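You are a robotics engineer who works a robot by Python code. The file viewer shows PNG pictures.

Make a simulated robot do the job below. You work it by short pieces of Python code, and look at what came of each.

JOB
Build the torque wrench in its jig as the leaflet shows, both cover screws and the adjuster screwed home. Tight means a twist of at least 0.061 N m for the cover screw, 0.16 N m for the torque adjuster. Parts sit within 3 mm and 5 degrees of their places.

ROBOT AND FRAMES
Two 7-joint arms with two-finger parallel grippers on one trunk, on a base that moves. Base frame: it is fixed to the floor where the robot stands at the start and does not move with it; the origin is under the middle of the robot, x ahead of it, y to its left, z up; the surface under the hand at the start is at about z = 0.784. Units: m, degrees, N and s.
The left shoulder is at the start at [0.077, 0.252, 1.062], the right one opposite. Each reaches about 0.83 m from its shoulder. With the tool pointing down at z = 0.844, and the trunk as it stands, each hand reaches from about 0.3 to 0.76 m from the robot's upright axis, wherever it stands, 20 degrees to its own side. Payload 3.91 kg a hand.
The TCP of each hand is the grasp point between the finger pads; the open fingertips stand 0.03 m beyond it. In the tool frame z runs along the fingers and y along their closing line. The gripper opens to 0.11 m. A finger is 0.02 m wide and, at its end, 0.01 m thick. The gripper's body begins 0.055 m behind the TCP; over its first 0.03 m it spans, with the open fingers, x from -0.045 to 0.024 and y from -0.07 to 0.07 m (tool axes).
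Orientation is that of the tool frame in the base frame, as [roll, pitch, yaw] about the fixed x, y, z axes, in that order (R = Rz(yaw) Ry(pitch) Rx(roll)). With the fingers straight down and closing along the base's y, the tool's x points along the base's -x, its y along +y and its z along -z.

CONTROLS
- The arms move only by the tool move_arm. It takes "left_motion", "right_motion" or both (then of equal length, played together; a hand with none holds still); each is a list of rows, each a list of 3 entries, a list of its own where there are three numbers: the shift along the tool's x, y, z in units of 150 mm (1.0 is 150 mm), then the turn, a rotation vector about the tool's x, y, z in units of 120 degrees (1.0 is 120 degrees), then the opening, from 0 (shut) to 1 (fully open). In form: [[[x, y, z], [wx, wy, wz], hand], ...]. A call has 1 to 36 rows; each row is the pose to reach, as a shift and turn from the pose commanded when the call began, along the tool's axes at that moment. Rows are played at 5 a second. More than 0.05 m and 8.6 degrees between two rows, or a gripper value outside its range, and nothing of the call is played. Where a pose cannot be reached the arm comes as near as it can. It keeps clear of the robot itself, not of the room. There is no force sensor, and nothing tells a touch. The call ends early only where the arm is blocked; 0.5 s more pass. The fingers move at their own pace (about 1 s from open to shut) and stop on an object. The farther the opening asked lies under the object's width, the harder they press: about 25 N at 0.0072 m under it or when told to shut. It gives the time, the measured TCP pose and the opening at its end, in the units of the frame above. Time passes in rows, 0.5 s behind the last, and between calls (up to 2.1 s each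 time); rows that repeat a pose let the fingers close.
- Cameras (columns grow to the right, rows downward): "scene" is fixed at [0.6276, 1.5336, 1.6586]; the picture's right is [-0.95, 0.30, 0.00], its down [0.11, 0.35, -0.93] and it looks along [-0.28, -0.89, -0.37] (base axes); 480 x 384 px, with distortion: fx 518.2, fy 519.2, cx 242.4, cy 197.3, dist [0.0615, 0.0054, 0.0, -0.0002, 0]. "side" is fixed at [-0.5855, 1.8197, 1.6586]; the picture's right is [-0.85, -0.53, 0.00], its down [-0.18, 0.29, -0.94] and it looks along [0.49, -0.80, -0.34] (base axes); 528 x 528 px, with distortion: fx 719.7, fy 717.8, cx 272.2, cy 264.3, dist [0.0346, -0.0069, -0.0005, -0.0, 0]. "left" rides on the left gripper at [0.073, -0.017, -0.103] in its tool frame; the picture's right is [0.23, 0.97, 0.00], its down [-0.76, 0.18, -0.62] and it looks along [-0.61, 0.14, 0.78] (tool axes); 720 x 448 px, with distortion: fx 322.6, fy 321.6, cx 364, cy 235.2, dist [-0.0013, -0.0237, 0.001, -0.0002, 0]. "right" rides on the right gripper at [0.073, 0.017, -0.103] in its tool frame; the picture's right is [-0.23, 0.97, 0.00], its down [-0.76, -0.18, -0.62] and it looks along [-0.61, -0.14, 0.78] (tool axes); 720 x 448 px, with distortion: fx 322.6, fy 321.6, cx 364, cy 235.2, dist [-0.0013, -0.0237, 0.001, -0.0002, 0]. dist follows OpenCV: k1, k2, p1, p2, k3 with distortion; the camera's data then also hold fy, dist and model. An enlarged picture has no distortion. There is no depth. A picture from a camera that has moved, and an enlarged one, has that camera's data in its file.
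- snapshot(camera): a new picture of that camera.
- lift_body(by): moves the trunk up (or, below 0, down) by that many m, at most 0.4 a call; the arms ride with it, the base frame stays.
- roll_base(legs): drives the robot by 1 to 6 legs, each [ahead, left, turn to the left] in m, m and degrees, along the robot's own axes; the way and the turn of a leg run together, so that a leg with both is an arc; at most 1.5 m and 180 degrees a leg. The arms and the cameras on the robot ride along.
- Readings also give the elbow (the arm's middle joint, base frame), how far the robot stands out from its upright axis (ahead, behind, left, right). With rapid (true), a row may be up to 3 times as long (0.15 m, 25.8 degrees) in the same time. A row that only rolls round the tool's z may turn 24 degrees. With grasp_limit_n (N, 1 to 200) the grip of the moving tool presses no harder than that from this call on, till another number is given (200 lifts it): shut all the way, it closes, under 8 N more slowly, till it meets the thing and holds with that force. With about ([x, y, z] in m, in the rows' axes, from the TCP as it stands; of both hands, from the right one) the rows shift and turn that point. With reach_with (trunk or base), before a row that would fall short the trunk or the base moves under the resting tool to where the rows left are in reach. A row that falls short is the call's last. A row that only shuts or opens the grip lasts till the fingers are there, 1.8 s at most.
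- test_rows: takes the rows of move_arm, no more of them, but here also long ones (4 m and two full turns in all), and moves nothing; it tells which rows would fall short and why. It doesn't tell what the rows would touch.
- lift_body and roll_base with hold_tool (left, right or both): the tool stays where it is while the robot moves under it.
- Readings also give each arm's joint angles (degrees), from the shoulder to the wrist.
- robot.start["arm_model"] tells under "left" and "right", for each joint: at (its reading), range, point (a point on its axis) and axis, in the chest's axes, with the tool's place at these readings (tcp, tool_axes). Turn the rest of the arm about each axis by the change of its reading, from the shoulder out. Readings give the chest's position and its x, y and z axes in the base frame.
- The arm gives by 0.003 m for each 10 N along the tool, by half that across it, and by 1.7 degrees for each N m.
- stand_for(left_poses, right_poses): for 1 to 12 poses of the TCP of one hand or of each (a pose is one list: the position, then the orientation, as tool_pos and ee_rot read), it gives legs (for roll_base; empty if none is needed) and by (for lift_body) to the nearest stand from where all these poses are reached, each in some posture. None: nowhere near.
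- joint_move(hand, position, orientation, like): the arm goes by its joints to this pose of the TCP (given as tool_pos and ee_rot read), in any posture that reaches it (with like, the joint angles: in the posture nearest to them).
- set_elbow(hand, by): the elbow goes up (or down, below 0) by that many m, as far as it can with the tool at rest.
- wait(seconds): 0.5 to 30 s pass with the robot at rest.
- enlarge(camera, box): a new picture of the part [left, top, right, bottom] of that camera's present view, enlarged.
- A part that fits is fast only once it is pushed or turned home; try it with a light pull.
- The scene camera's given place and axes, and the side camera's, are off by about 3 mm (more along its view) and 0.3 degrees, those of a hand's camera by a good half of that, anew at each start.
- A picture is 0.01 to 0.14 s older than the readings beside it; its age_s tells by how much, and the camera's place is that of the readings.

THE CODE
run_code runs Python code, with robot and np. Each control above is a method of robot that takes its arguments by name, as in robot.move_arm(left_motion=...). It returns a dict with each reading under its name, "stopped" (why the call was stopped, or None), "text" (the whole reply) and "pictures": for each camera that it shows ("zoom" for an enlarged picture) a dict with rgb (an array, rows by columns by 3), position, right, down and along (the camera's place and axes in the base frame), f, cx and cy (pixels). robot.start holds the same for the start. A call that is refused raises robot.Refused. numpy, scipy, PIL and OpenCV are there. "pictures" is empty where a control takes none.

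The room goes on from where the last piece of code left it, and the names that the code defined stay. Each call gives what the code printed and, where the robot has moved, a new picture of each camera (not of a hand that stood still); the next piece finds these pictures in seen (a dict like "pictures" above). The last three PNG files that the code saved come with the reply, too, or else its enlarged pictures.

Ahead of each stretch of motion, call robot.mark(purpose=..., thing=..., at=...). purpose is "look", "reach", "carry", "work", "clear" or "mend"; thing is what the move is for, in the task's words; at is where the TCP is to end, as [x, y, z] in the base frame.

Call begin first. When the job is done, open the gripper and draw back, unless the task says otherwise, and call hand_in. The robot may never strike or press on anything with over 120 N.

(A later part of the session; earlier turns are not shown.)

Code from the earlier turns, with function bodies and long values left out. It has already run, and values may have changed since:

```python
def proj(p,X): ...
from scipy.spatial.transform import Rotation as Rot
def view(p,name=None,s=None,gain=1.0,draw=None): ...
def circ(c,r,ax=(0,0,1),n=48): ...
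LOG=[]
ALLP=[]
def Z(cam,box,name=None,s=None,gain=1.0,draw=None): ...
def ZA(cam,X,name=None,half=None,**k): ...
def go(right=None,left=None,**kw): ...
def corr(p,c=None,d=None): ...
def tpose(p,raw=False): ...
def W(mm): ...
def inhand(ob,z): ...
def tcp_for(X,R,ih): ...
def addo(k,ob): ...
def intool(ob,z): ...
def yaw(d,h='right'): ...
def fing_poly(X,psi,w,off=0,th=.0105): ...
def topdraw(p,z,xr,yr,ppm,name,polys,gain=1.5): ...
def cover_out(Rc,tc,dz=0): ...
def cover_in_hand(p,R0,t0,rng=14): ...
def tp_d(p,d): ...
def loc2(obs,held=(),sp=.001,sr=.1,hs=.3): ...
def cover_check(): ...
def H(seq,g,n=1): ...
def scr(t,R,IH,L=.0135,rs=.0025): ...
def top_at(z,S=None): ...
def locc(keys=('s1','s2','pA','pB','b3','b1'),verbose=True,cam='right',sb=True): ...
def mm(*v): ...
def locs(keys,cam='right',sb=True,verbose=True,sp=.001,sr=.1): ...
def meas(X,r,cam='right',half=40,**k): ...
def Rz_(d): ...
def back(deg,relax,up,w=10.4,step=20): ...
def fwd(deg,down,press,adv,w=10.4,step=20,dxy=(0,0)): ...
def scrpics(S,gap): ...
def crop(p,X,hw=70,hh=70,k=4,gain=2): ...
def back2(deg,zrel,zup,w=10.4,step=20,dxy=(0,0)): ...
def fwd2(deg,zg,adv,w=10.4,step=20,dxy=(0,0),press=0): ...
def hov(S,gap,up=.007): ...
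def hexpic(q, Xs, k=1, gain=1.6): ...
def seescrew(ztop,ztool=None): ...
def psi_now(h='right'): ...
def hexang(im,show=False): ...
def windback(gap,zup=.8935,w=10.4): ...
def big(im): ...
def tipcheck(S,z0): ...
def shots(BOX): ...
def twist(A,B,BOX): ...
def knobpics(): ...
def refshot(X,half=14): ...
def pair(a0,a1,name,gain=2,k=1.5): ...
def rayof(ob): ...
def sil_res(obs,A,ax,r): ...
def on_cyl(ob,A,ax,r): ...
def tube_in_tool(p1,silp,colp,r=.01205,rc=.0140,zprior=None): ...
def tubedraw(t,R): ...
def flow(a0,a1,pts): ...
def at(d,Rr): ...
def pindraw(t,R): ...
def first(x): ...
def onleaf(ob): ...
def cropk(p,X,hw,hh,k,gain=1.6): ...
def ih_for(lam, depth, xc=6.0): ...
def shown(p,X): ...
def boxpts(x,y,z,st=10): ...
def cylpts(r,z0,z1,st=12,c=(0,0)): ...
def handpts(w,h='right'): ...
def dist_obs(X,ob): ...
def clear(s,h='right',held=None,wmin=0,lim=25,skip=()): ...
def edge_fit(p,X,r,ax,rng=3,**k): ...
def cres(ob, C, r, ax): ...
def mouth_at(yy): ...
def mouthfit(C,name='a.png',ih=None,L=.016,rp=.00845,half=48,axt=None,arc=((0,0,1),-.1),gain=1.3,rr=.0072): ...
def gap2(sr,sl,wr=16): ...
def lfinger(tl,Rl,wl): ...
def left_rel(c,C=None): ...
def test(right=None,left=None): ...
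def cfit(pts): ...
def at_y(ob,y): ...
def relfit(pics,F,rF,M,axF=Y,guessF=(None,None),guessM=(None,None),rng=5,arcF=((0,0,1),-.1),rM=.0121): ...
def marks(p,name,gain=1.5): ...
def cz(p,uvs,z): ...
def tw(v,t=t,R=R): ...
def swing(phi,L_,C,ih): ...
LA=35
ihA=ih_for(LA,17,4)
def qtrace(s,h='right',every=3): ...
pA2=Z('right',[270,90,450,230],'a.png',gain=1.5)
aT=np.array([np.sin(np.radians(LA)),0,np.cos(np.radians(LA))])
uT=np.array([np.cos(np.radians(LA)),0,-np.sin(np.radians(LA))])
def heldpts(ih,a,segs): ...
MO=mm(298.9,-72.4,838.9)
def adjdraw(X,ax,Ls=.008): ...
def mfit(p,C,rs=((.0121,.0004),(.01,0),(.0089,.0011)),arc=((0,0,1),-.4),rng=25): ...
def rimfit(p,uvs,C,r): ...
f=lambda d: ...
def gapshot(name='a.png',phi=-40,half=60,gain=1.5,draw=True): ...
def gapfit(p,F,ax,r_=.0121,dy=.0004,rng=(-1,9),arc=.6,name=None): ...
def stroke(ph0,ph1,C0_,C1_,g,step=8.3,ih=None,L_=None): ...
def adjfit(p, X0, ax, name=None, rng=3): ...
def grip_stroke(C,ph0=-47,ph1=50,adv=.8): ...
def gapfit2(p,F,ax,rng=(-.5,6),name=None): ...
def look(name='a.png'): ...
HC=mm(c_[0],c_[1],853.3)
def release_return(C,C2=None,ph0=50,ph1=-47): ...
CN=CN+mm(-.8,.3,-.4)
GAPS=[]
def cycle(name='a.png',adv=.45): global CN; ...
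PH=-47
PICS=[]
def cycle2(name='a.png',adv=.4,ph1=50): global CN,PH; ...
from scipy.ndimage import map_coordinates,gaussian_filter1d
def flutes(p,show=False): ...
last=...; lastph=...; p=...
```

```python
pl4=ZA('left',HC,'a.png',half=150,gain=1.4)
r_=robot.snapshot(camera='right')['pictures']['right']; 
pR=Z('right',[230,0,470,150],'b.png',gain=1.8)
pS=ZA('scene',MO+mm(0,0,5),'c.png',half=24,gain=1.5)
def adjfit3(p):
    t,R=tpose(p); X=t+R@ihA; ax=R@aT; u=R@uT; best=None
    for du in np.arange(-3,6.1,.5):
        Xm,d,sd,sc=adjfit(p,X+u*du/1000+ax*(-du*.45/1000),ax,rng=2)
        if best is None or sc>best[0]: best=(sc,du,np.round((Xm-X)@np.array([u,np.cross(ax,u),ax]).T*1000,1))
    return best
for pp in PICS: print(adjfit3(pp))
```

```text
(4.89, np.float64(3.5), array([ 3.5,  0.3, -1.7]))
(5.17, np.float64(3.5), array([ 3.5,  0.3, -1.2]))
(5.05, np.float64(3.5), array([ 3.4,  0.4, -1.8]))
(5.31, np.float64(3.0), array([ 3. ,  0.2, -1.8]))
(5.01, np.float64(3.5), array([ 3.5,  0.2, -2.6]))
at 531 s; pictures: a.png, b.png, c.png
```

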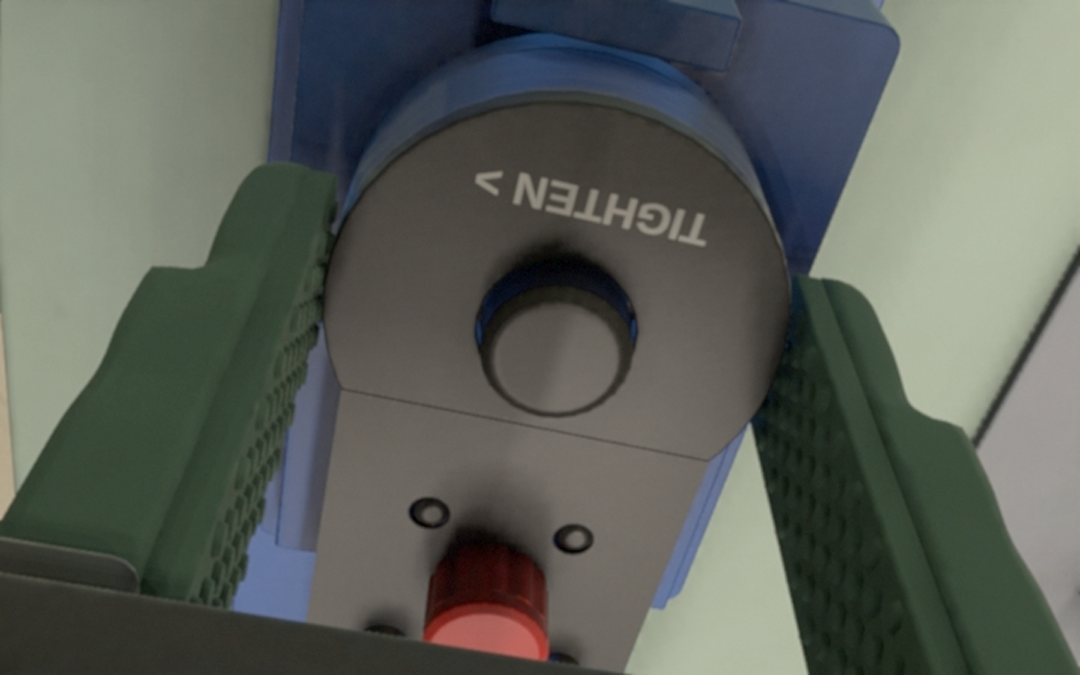

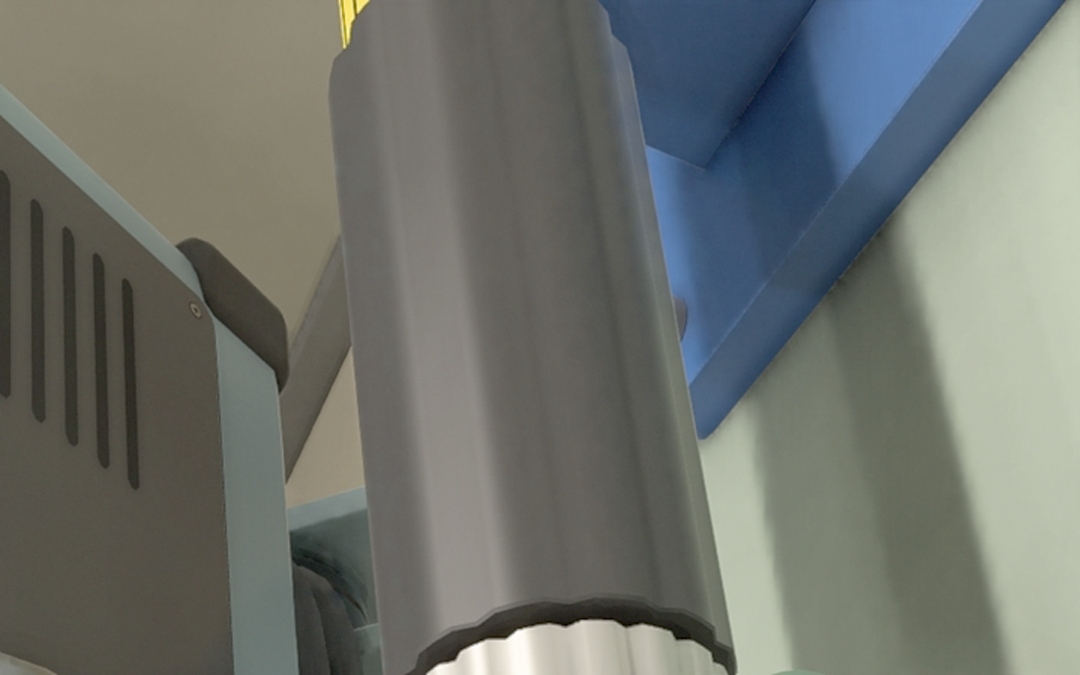

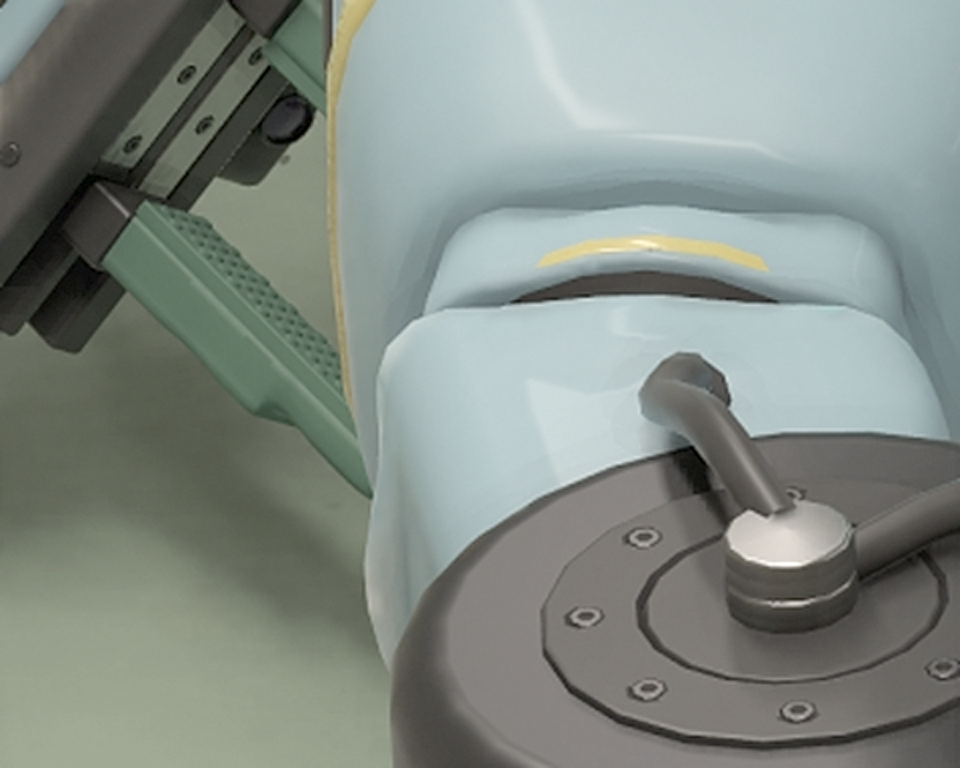

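```python
print('pick',adjfit3(pA2))
same=[q for q in ALLP[-45:] if q['cam']=='right' and abs(q['f']-PICS[0]['f'])<1]
for q in same[:6]: print(q['st']['clock'],q['st']['right_gripper_width'],np.round(q['st']['right_ee_rot']),adjfit3(q))
```

```text
pick (3.23, np.float64(0.0), array([ 0. , -0. , -0.1]))
475.2 0.0431 [118. -34. 136.] (4.31, np.float64(0.5), array([ 0.7, -1.6, -1.1]))
478.7 0.033 [-115.  -32.   43.] (4.6, np.float64(2.0), array([ 2. ,  0.3, -1.2]))
481.9 0.043 [118. -34. 136.] (4.22, np.float64(1.0), array([ 1.1, -1. , -0. ]))
484.3 0.043 [118. -34. 136.] (4.16, np.float64(1.0), array([ 1.1, -1. , -0. ]))
491.6 0.0423 [118. -34. 136.] (4.3, np.float64(1.0), array([ 1. , -0.1, -0.7]))
498.7 0.0421 [118. -34. 136.] (4.39, np.float64(1.5), array([ 1.5,  0. , -0.6]))
at 531 s; pictures: none, as the robot has not moved
```

```python
CN2=CN+mm(-.4,-.8,.8)
s=release_return(CN+mm(0,.3,0),CN2,ph0=50,ph1=0); CN=CN2
s+=[(*swing(0,LA,CN,ihA),W(38)),(*swing(0,LA,CN,ihA),0)]
r=go(s); PH=0
def state(name='a.png'):
    p=Z('right',[275,112,445,232]); t,R=tpose(p); X=t+R@ihA; ax=R@aT; u=R@uT
    b=adjfit3(p); Xm=X+np.array([u,np.cross(ax,u),ax]).T@b[2]/1000
    view(p,name,gain=1.5,draw=[(circ(Xm,.01685,ax),(0,255,0)),(circ(Xm+ax*.0237,.01685,ax),(0,255,0))])
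    print('in hand',b[2],'gap',float(gapfit2(p,Xm+ax*.0237,ax)[2]),'phase',flutes(p)[18]); return p
pT0=state()
```

```text
right t 534.3 pos [ 298.1 -109.9  851.5] err [ 0.6  -1.07 -0.32] roterr [-0.1   0.17  0.25] w 33.3 q [ 92  95 -83 130 -43  50 -85] stopped None
in hand [ 1.5  0.3 -1.8] gap 2.3 phase (np.float64(0.115), np.float64(9.8))
at 534 s; pictures: scene, right, side, a.png
```

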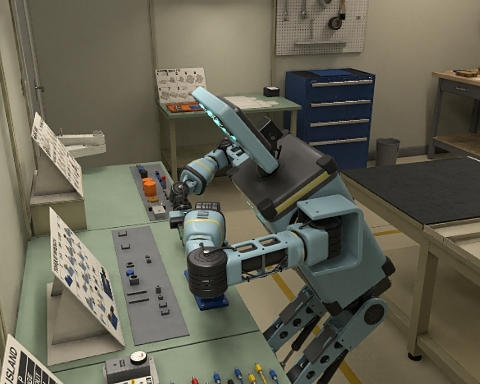

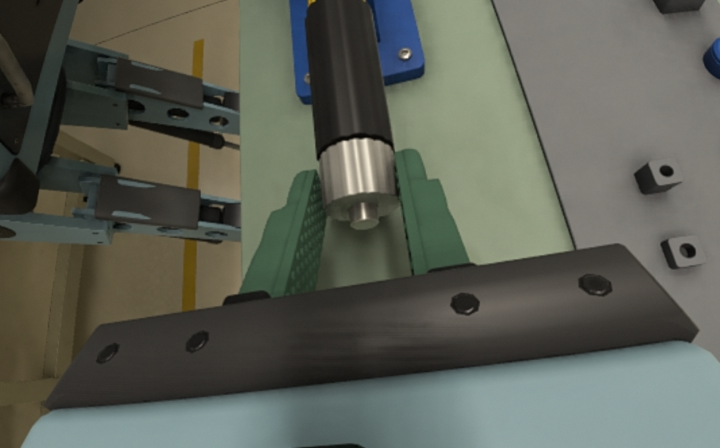

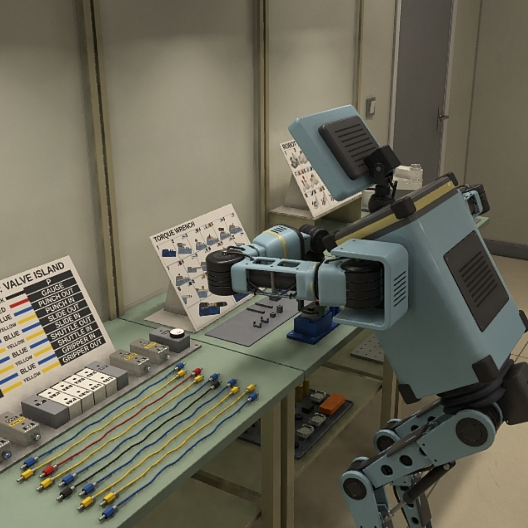

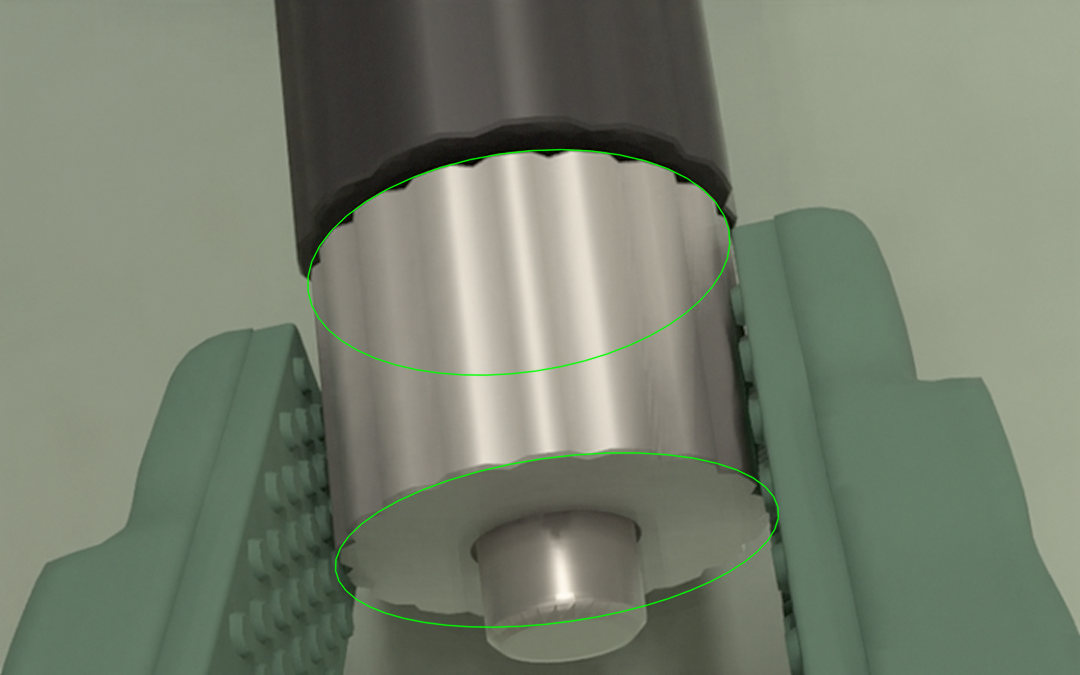

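```python
s=[(*swing(a,LA,CN,ihA),0) for a in (3,8,13,15)]
r=go(s); PH=15
pT1=state()
```

```text
right t 535.4 pos [ 300.4 -110.8  852.5] err [-0.78 -1.97  1.17] roterr [ 0.04 -0.17  0.3 ] w 33.3 q [ 92  90 -80 124 -41  60 -73] stopped None
in hand [ 1.5  0.3 -1.8] gap 2.25 phase (np.float64(0.113), np.float64(9.9))
at 535 s; pictures: scene, right, side, a.png
```

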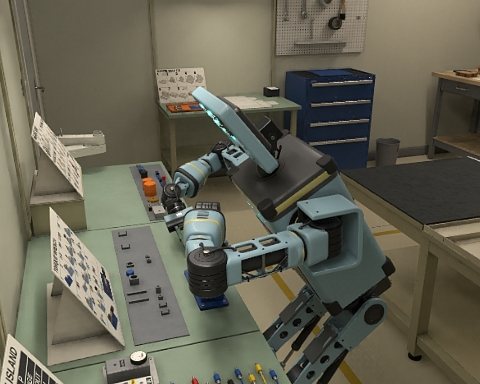

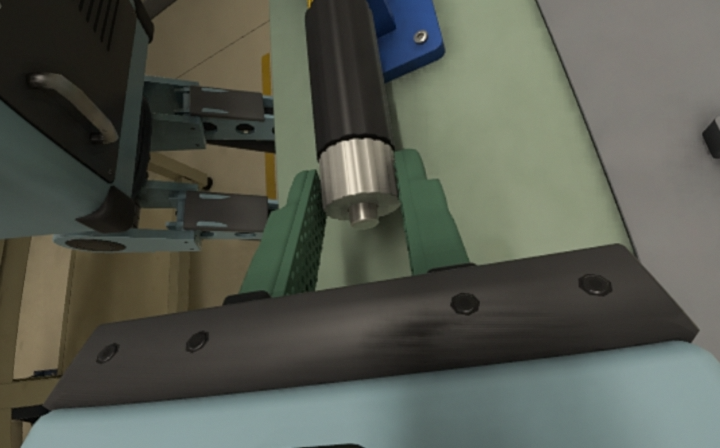

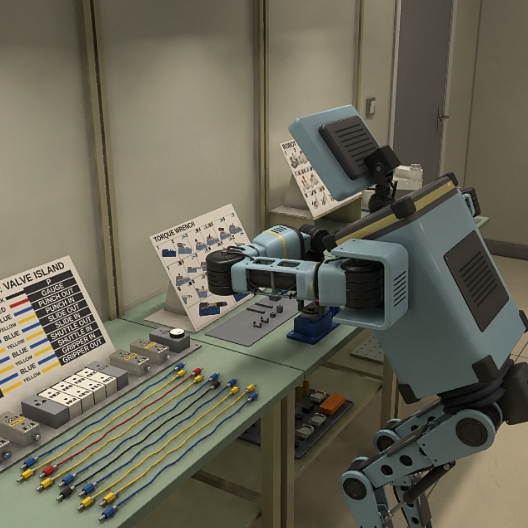

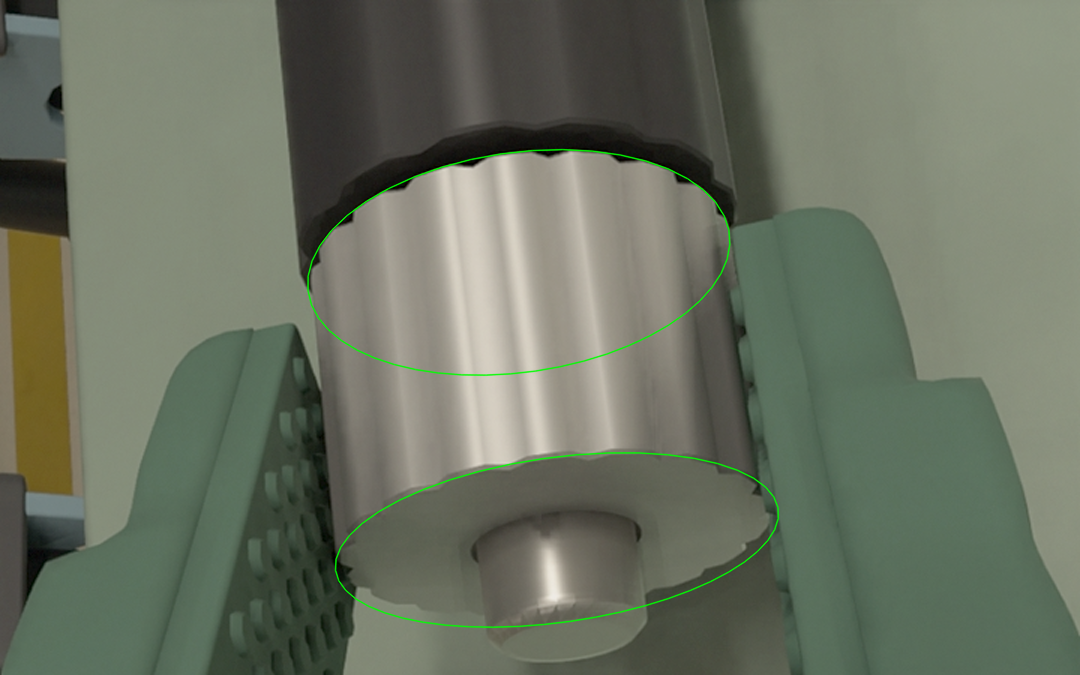

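```python
s=stroke(15,50,CN,CN,0)
r=go(s); PH=50
pT2=state()
```

```text
right t 536.9 pos [ 308.8 -108.7  848. ] err [0.41 0.13 1.26] roterr [ 0.23 -0.37  0.22] w 33.3 q [ 99  78 -89 110 -31  78 -51] stopped None
in hand [ 1.5  0.3 -1.9] gap 2.1 phase (np.float64(0.112), np.float64(9.4))
at 537 s; pictures: scene, right, side, a.png
```

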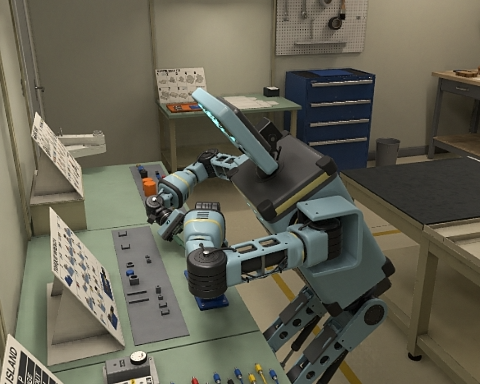

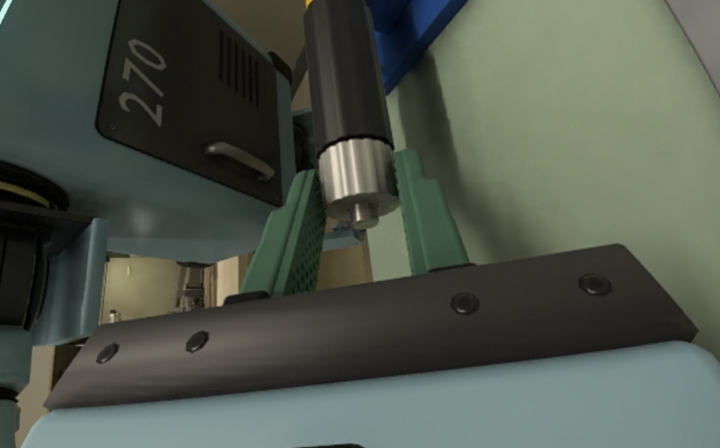

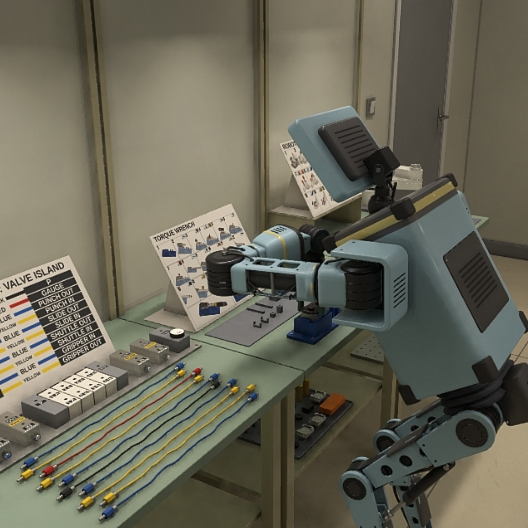

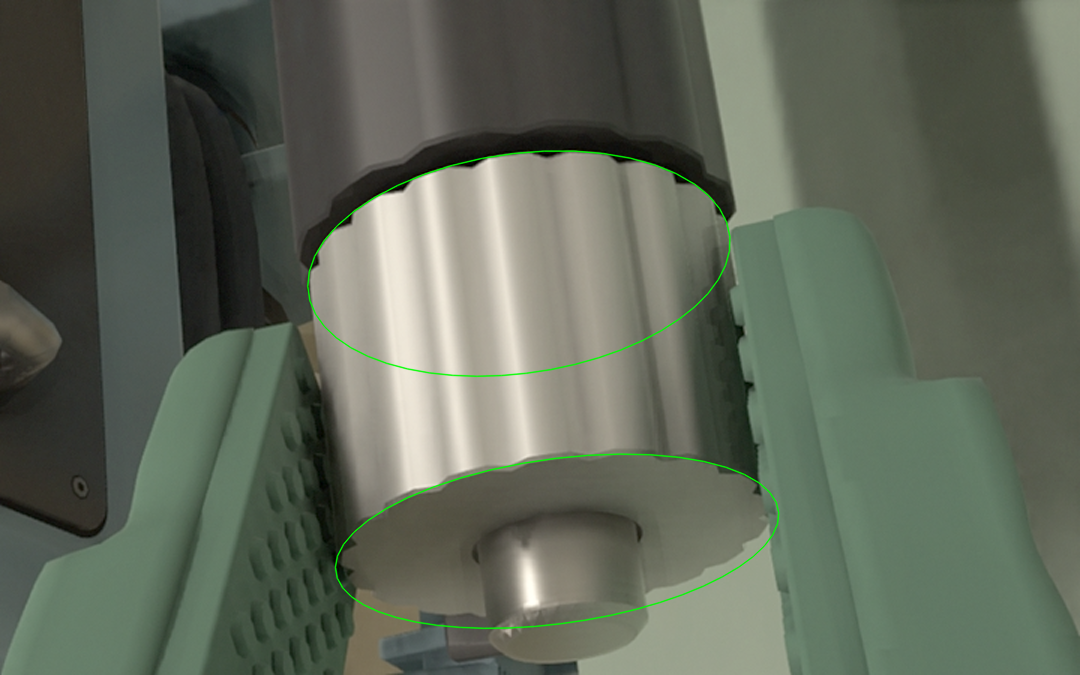

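```python
CN2=CN+mm(0,-.7,.7)
s=release_return(CN,CN2); CN=CN2
s+=[(*swing(-47,LA,CN,ihA),W(38)),(*swing(-47,LA,CN,ihA),0)]
r=go(s); PH=-47
pT3=state('a.png')
r=go(stroke(-47,50,CN,CN+mm(0,.3,0),0)); PH=50; CN=CN+mm(0,.3,0)
pT4=state('b.png')
pl5=ZA('left',HC,'c.png',half=150,gain=1.4)
```

```text
right t 541.3 pos [ 287.8 -109.5  848. ] err [0.7  0.03 0.  ] roterr [-0.16 -0.21 -0.27] w 32.9 q [ 108  108 -112  139  -25   23 -154] stopped None
in hand [ 0.5  0.1 -0. ] gap 2.1 phase (np.float64(0.117), np.float64(8.1))
right t 544.3 pos [ 308.5 -110.2  847.2] err [ 0.11 -0.97 -0.24] roterr [0.14 0.09 0.18] w 33.0 q [ 89  78 -79 110 -33  79 -49] stopped None
in hand [ 2.   0.3 -0.9] gap 1.7 phase (np.float64(0.109), np.float64(7.7))
at 544 s; pictures: scene, side, a.png, b.png, c.png
```

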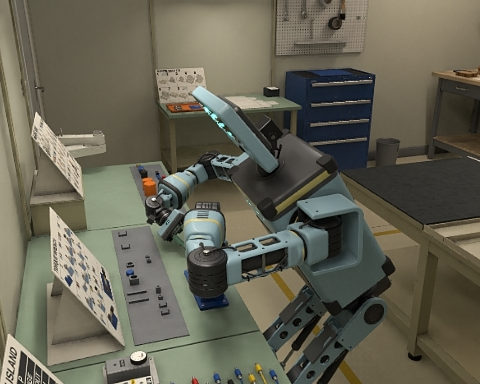

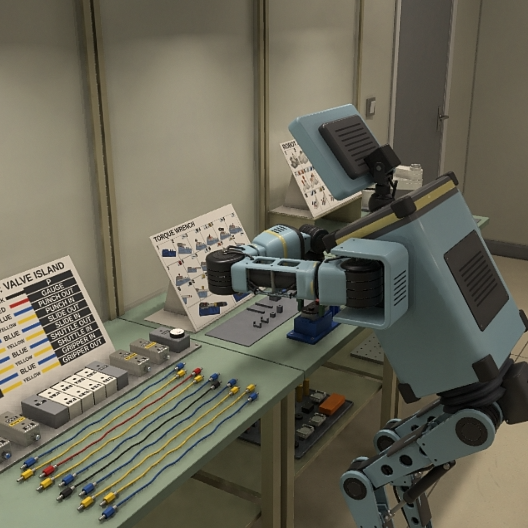

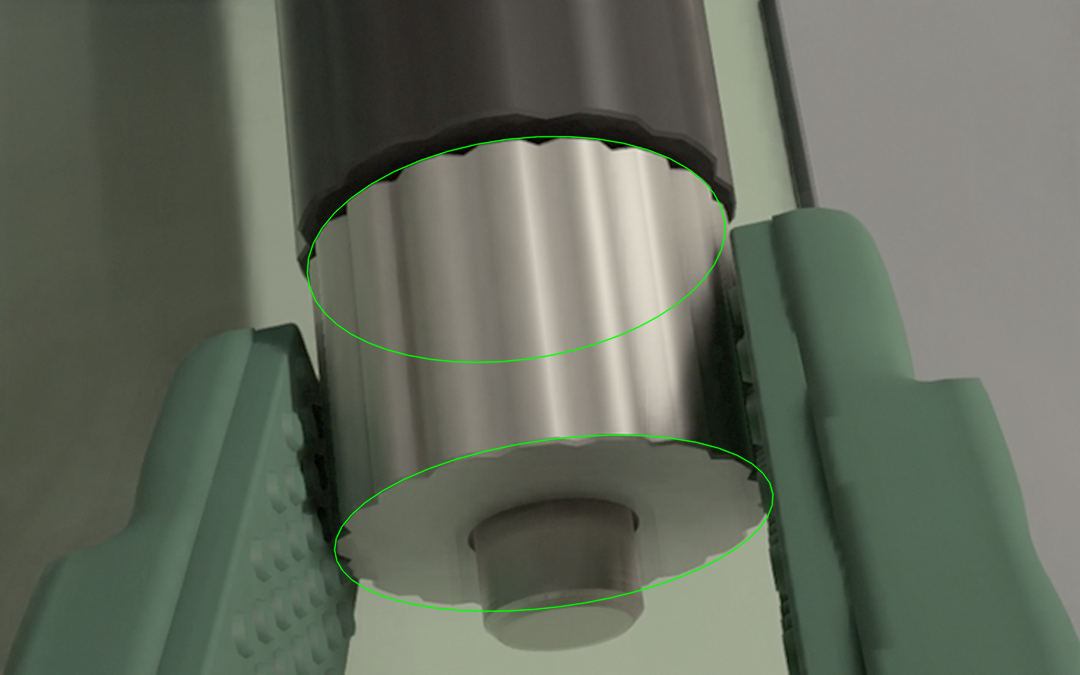

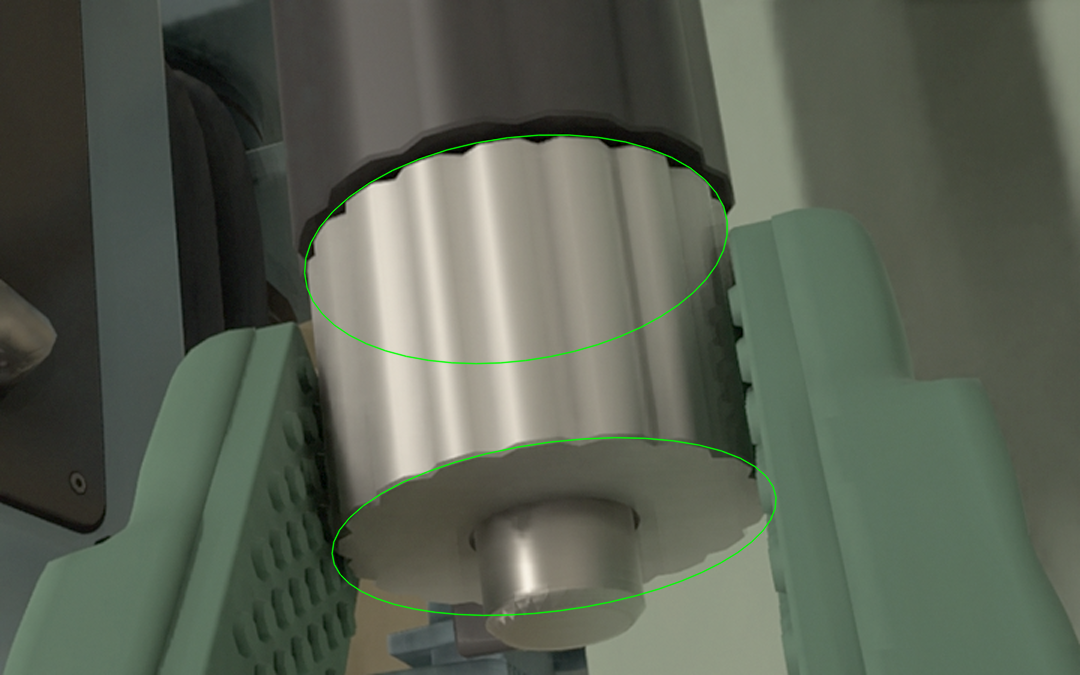

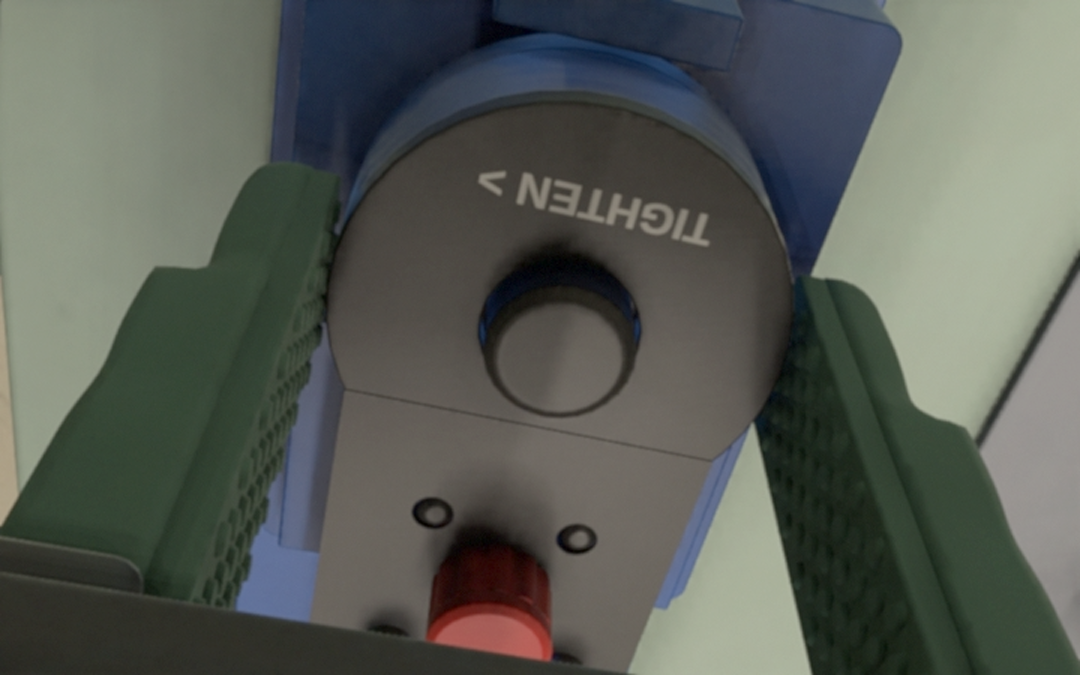

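```python
CN2=CN+mm(0,0,.2)
s=release_return(CN,CN2); CN=CN2
s+=[(*swing(-47,LA,CN,ihA),W(38)),(*swing(-47,LA,CN,ihA),0)]
r=go(s); PH=-47
pT5=state('a.png')
r=go(stroke(-47,50,CN,CN+mm(0,.3,0),0)); PH=50; CN=CN+mm(0,.3,0)
pT6=state('b.png')
pl6=ZA('left',HC,'c.png',half=150,gain=1.4)
```

```text
right t 548.8 pos [ 287.7 -108.9  848.3] err [0.6  0.33 0.1 ] roterr [-0.07  0.12 -0.16] w 32.2 q [ 107  107 -112  139  -24   23 -156] stopped None
in hand [-0.   0.1  0. ] gap 1.75 phase (np.float64(0.107), np.float64(5.2))
right t 551.7 pos [ 311.1 -110.7  848.2] err [ 2.71 -1.77  0.56] roterr [ 0.3  -0.58  0.27] w 32.2 q [ 91  78 -80 110 -33  79 -50] stopped None
in hand [ 1.5  0.3 -0.9] gap 1.35 phase (np.float64(0.112), np.float64(4.7))
at 552 s; pictures: scene, side, a.png, b.png, c.png
```

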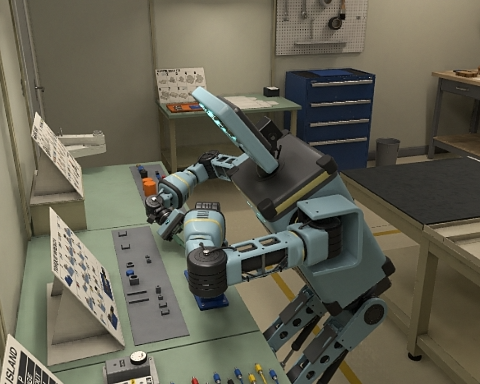

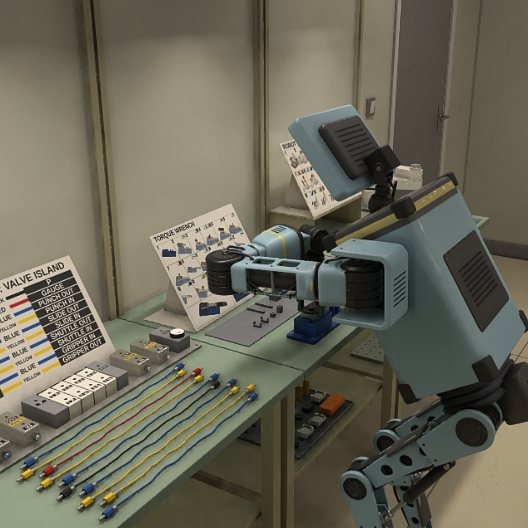

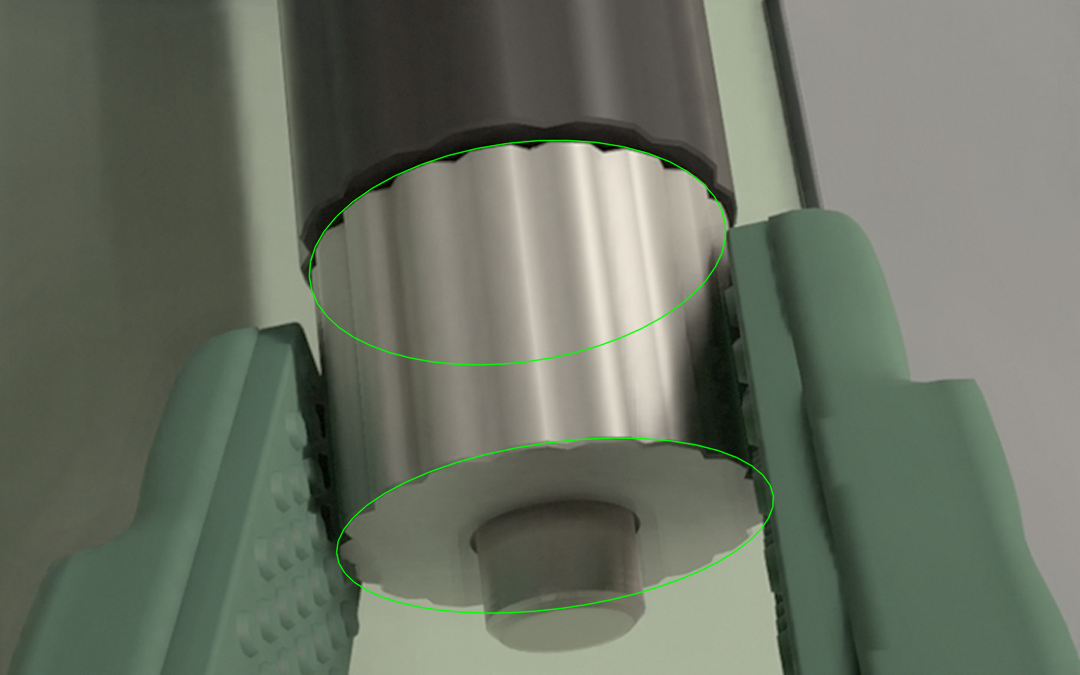

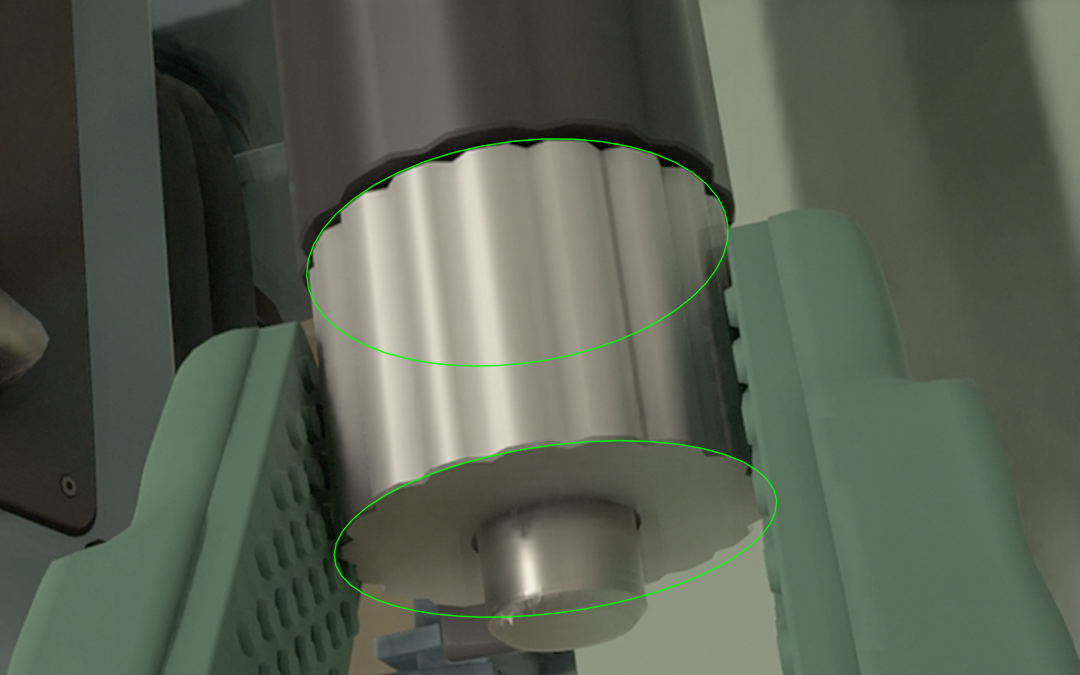

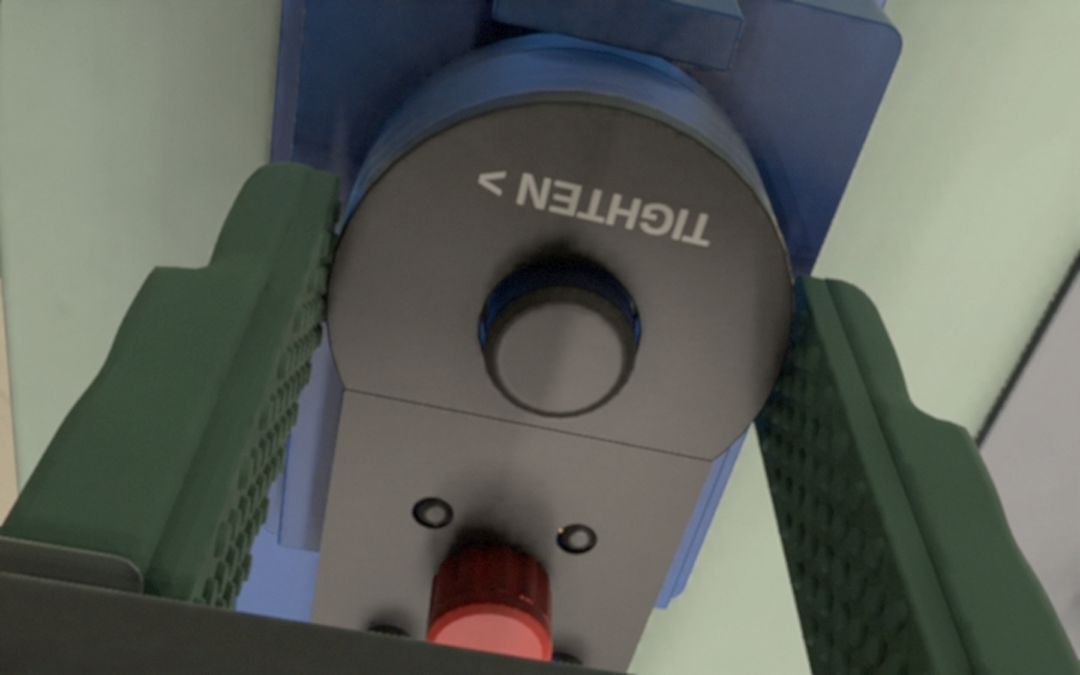

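```python
CN2=CN+mm(0,-.3,0)
s=release_return(CN,CN2,ph0=50,ph1=-8); CN=CN2
s+=[(*swing(-8,LA,CN,ihA),W(38)),(*swing(-8,LA,CN,ihA),0)]
r=go(s); PH=-8
pT7=state('a.png')
r=go([(*swing(a,LA,CN,ihA),0) for a in (-5,0,4,7)]); PH=7
pT8=state('b.png')
pl7=ZA('left',HC,'c.png',half=150,gain=1.4)
```

```text
right t 555.1 pos [ 295.7 -110.3  854. ] err [ 0.18 -1.07  1.42] roterr [ 0.11 -0.12 -0.33] w 33.2 q [ 86  98 -79 132 -42  43 -94] stopped None
in hand [ 0.5  0.3 -1. ] gap 1.35 phase (np.float64(0.113), np.float64(-4.8))
right t 556.3 pos [ 300.1 -109.   853.3] err [0.87 0.23 0.69] roterr [ 0.08 -0.77 -0.17] w 33.2 q [ 86  93 -75 127 -42  54 -80] stopped None
in hand [-1.   0.1  0.1] gap 1.35 phase (np.float64(0.113), np.float64(-4.9))
at 556 s; pictures: scene, right, side, a.png, b.png, c.png
```

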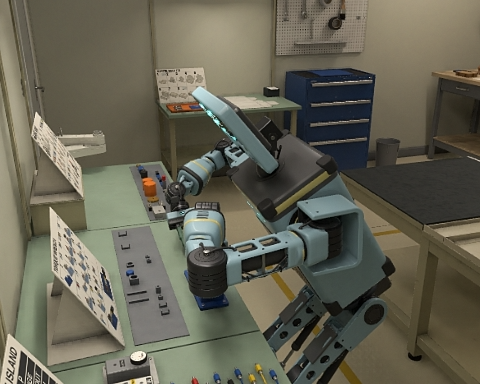

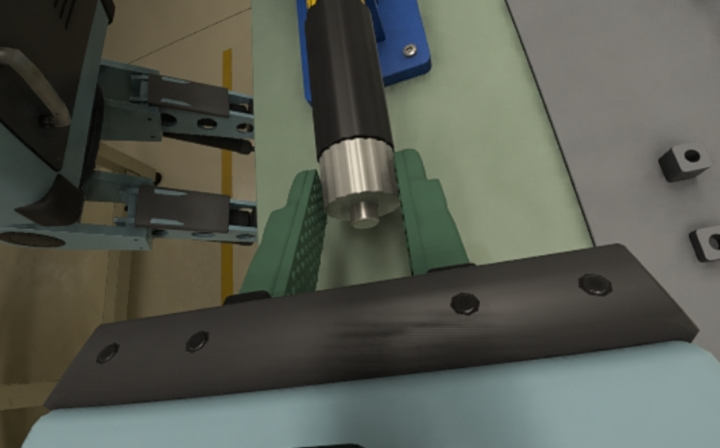

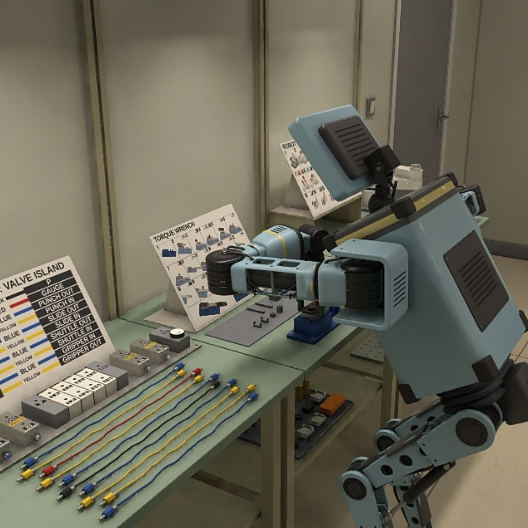

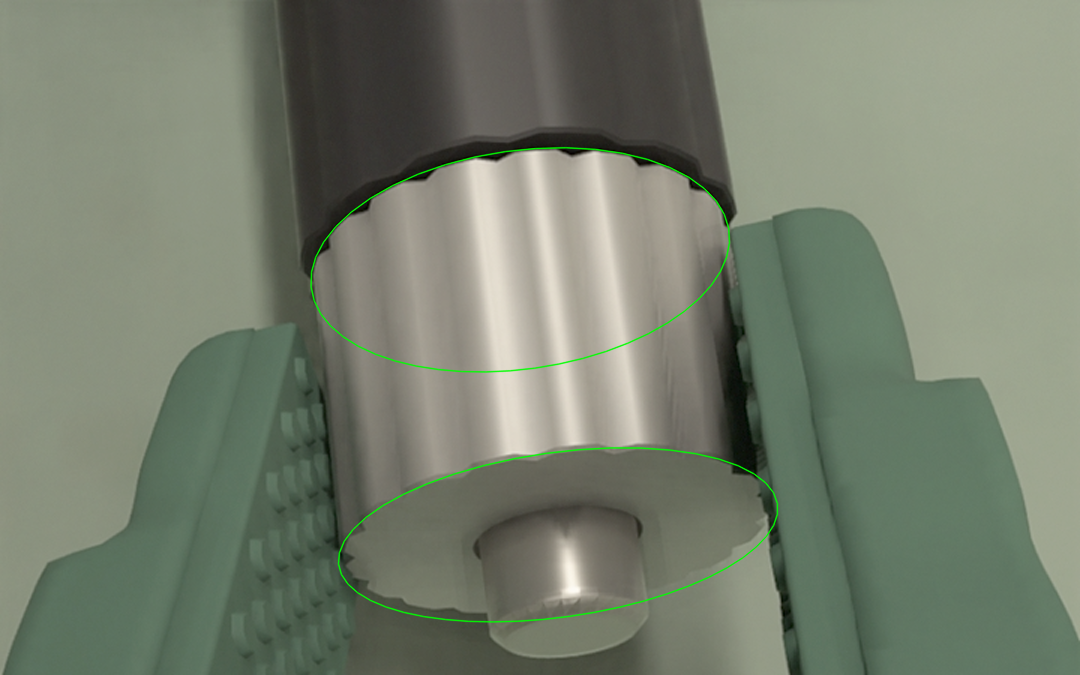

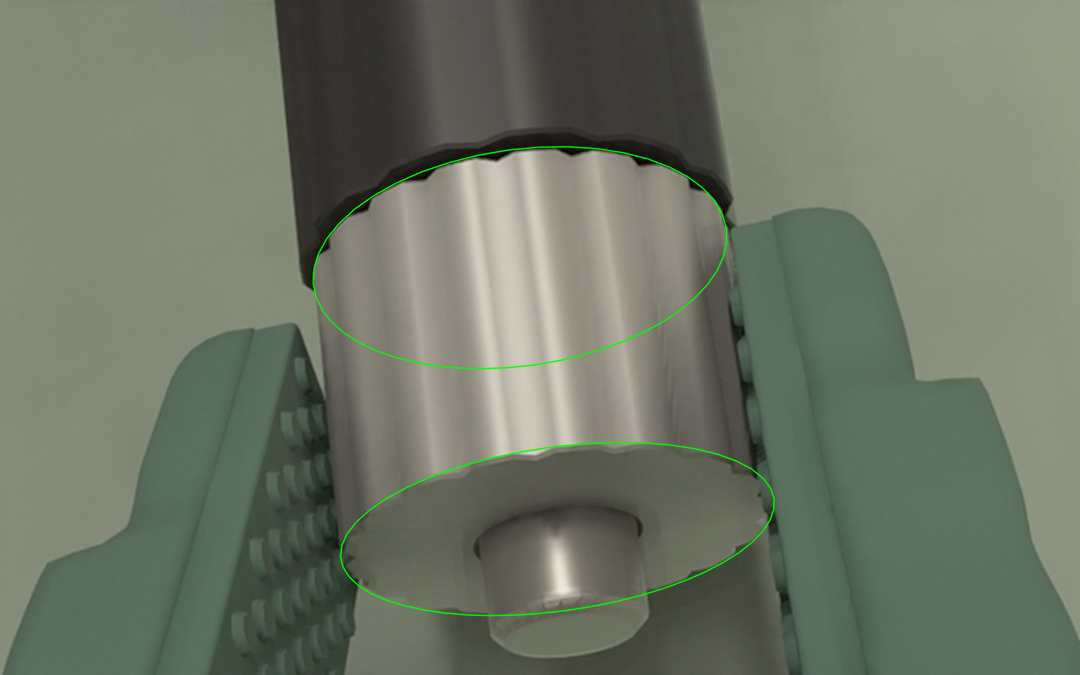

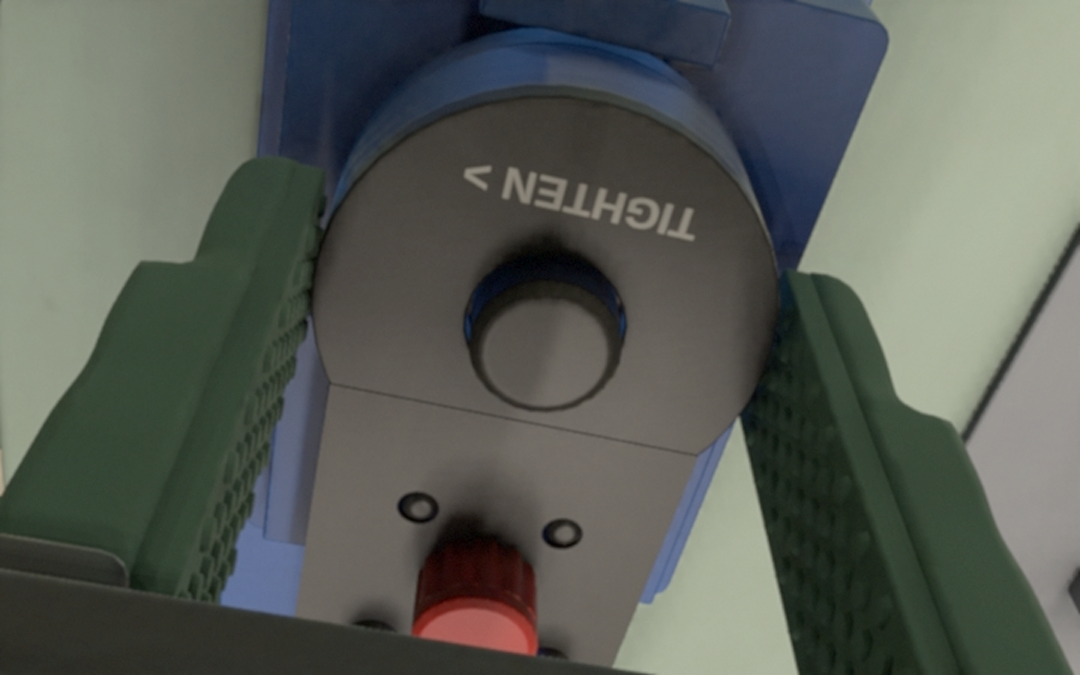

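```python
def sleeveph(p,ns=(12,14,16)):
    t,R=tpose(p); X=t+R@ihA; ax=R@aT; Xm,d,sd,sc=adjfit(p,X,ax); F=Xm+ax*.0237
    g=gapfit2(p,F,ax)[1]; q=corr(p); up=R@uT; sd=np.cross(ax,up); im=np.log(5+p['rgb'].astype(np.float32).mean(2))
    th=np.radians(np.arange(-40,56,.5)); G=np.arange(-.7,.9,.03)+g; e=[]
    for a in th:
        uv=proj(q,F+ax*G[:,None]/1000+.0178*(np.cos(a)*up+np.sin(a)*sd))
        pr=gaussian_filter1d(map_coordinates(im,[uv[:,1],uv[:,0]],order=1),2); e.append(G[np.gradient(pr).argmax()])
    e=np.array(e); e=e-np.polyval(np.polyfit(th,e,2),th); phi=np.degrees(np.arctan2(up[0],up[2])); out={}
    for n in ns:
        z=(e*np.exp(1j*n*th)).mean(); out[n]=(round(float(abs(z)),3),round(float((np.degrees(np.angle(z))/n+phi)%(360/n)),1))
    return round(float(phi),2),out
for nm in ['pT0','pT1','pT2','pT3','pT4','pT5','pT6','pT7','pT8']:
    pp=globals()[nm]; a=sleeveph(pp); print(nm,a,'adj world',round((flutes(pp)[18][1]+a[0])%20,1))
for q in same[:3]: print(sleeveph(q))
for cmd,st in LOG[-12:]:
    Rm=Rot.from_euler('xyz',st['right_ee_rot'],degrees=True).as_matrix(); Rl=Rot.from_euler('xyz',st['left_ee_rot'],degrees=True).as_matrix()
    print(st['clock'],np.round(np.degrees(Rot.from_matrix(Rm@cmd['right'][1].T).as_rotvec()),2),np.round(np.degrees(Rot.from_matrix(Rl@cmd['left'][1].T).as_rotvec()),2),st['left_tool_pos'],st['left_gripper_width'])
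```

```text
pT0 (0.17, {12: (0.099, 17.5), 14: (0.098, 15.2), 16: (0.054, 11.9)}) adj world 10.0
pT1 (14.94, {12: (0.127, 16.2), 14: (0.131, 17.2), 16: (0.037, 18.9)}) adj world 4.8
pT2 (49.61, {12: (0.111, 16.6), 14: (0.09, 23.0), 16: (0.006, 6.4)}) adj world 19.0
pT3 (-47.17, {12: (0.133, 18.5), 14: (0.098, 9.9), 16: (0.01, 9.1)}) adj world 0.9
pT4 (50.17, {12: (0.123, 17.4), 14: (0.104, 23.8), 16: (0.017, 7.4)}) adj world 17.9
pT5 (-46.92, {12: (0.127, 17.3), 14: (0.109, 8.9), 16: (0.01, 1.9)}) adj world 18.3
pT6 (49.38, {12: (0.123, 22.7), 14: (0.1, 2.1), 16: (0.01, 10.8)}) adj world 14.1
pT7 (-8.07, {12: (0.116, 15.9), 14: (0.103, 13.7), 16: (0.021, 11.4)}) adj world 7.1
pT8 (6.27, {12: (0.115, 23.6), 14: (0.093, 21.0), 16: (0.032, 17.7)}) adj world 1.4
(-46.87, {12: (0.143, 16.3), 14: (0.071, 8.4), 16: (0.029, 11.8)})
(50.02, {12: (0.128, 16.7), 14: (0.098, 23.3), 16: (0.017, 7.7)})
(-47.14, {12: (0.139, 17.0), 14: (0.083, 9.3), 16: (0.009, 10.4)})
516.6 [ 0.16 -0.17  0.57] [ 0.3 -0.2  0.1] [0.3007, 0.1819, 0.8736] 0.0559
523.8 [0.27 0.21 0.28] [ 0.3 -0.1  0.2] [0.3006, 0.1819, 0.8736] 0.0559
531.0 [0.34 0.   0.13] [ 0.3 -0.1  0.2] [0.3007, 0.1818, 0.8736] 0.0559
534.3 [-0.1   0.17  0.25] [ 0.4 -0.3  0.1] [0.3006, 0.1818, 0.8736] 0.0559
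535.4 [ 0.04 -0.17  0.3 ] [ 0.4 -0.2  0.1] [0.3007, 0.1818, 0.8736] 0.0559
536.9 [ 0.23 -0.37  0.22] [ 0.4 -0.2  0.1] [0.3008, 0.1818, 0.8736] 0.0559
541.3 [-0.16 -0.21 -0.27] [ 0.4 -0.2  0.1] [0.3007, 0.1819, 0.8736] 0.0559
544.3 [0.14 0.09 0.18] [ 0.4 -0.3  0.1] [0.3008, 0.1818, 0.8736] 0.0559
548.8 [-0.07  0.12 -0.16] [ 0.4 -0.3  0.1] [0.3006, 0.1819, 0.8736] 0.0559
551.7 [ 0.3  -0.58  0.27] [ 0.2 -0.2  0.2] [0.3009, 0.1818, 0.8736] 0.0559
555.1 [ 0.11 -0.12 -0.33] [ 0.3 -0.3  0.2] [0.3008, 0.1819, 0.8735] 0.0559
556.3 [ 0.08 -0.77 -0.17] [ 0.2 -0.   0.3] [0.3009, 0.1819, 0.8736] 0.0559
at 556 s; pictures: none, as the robot has not moved
```

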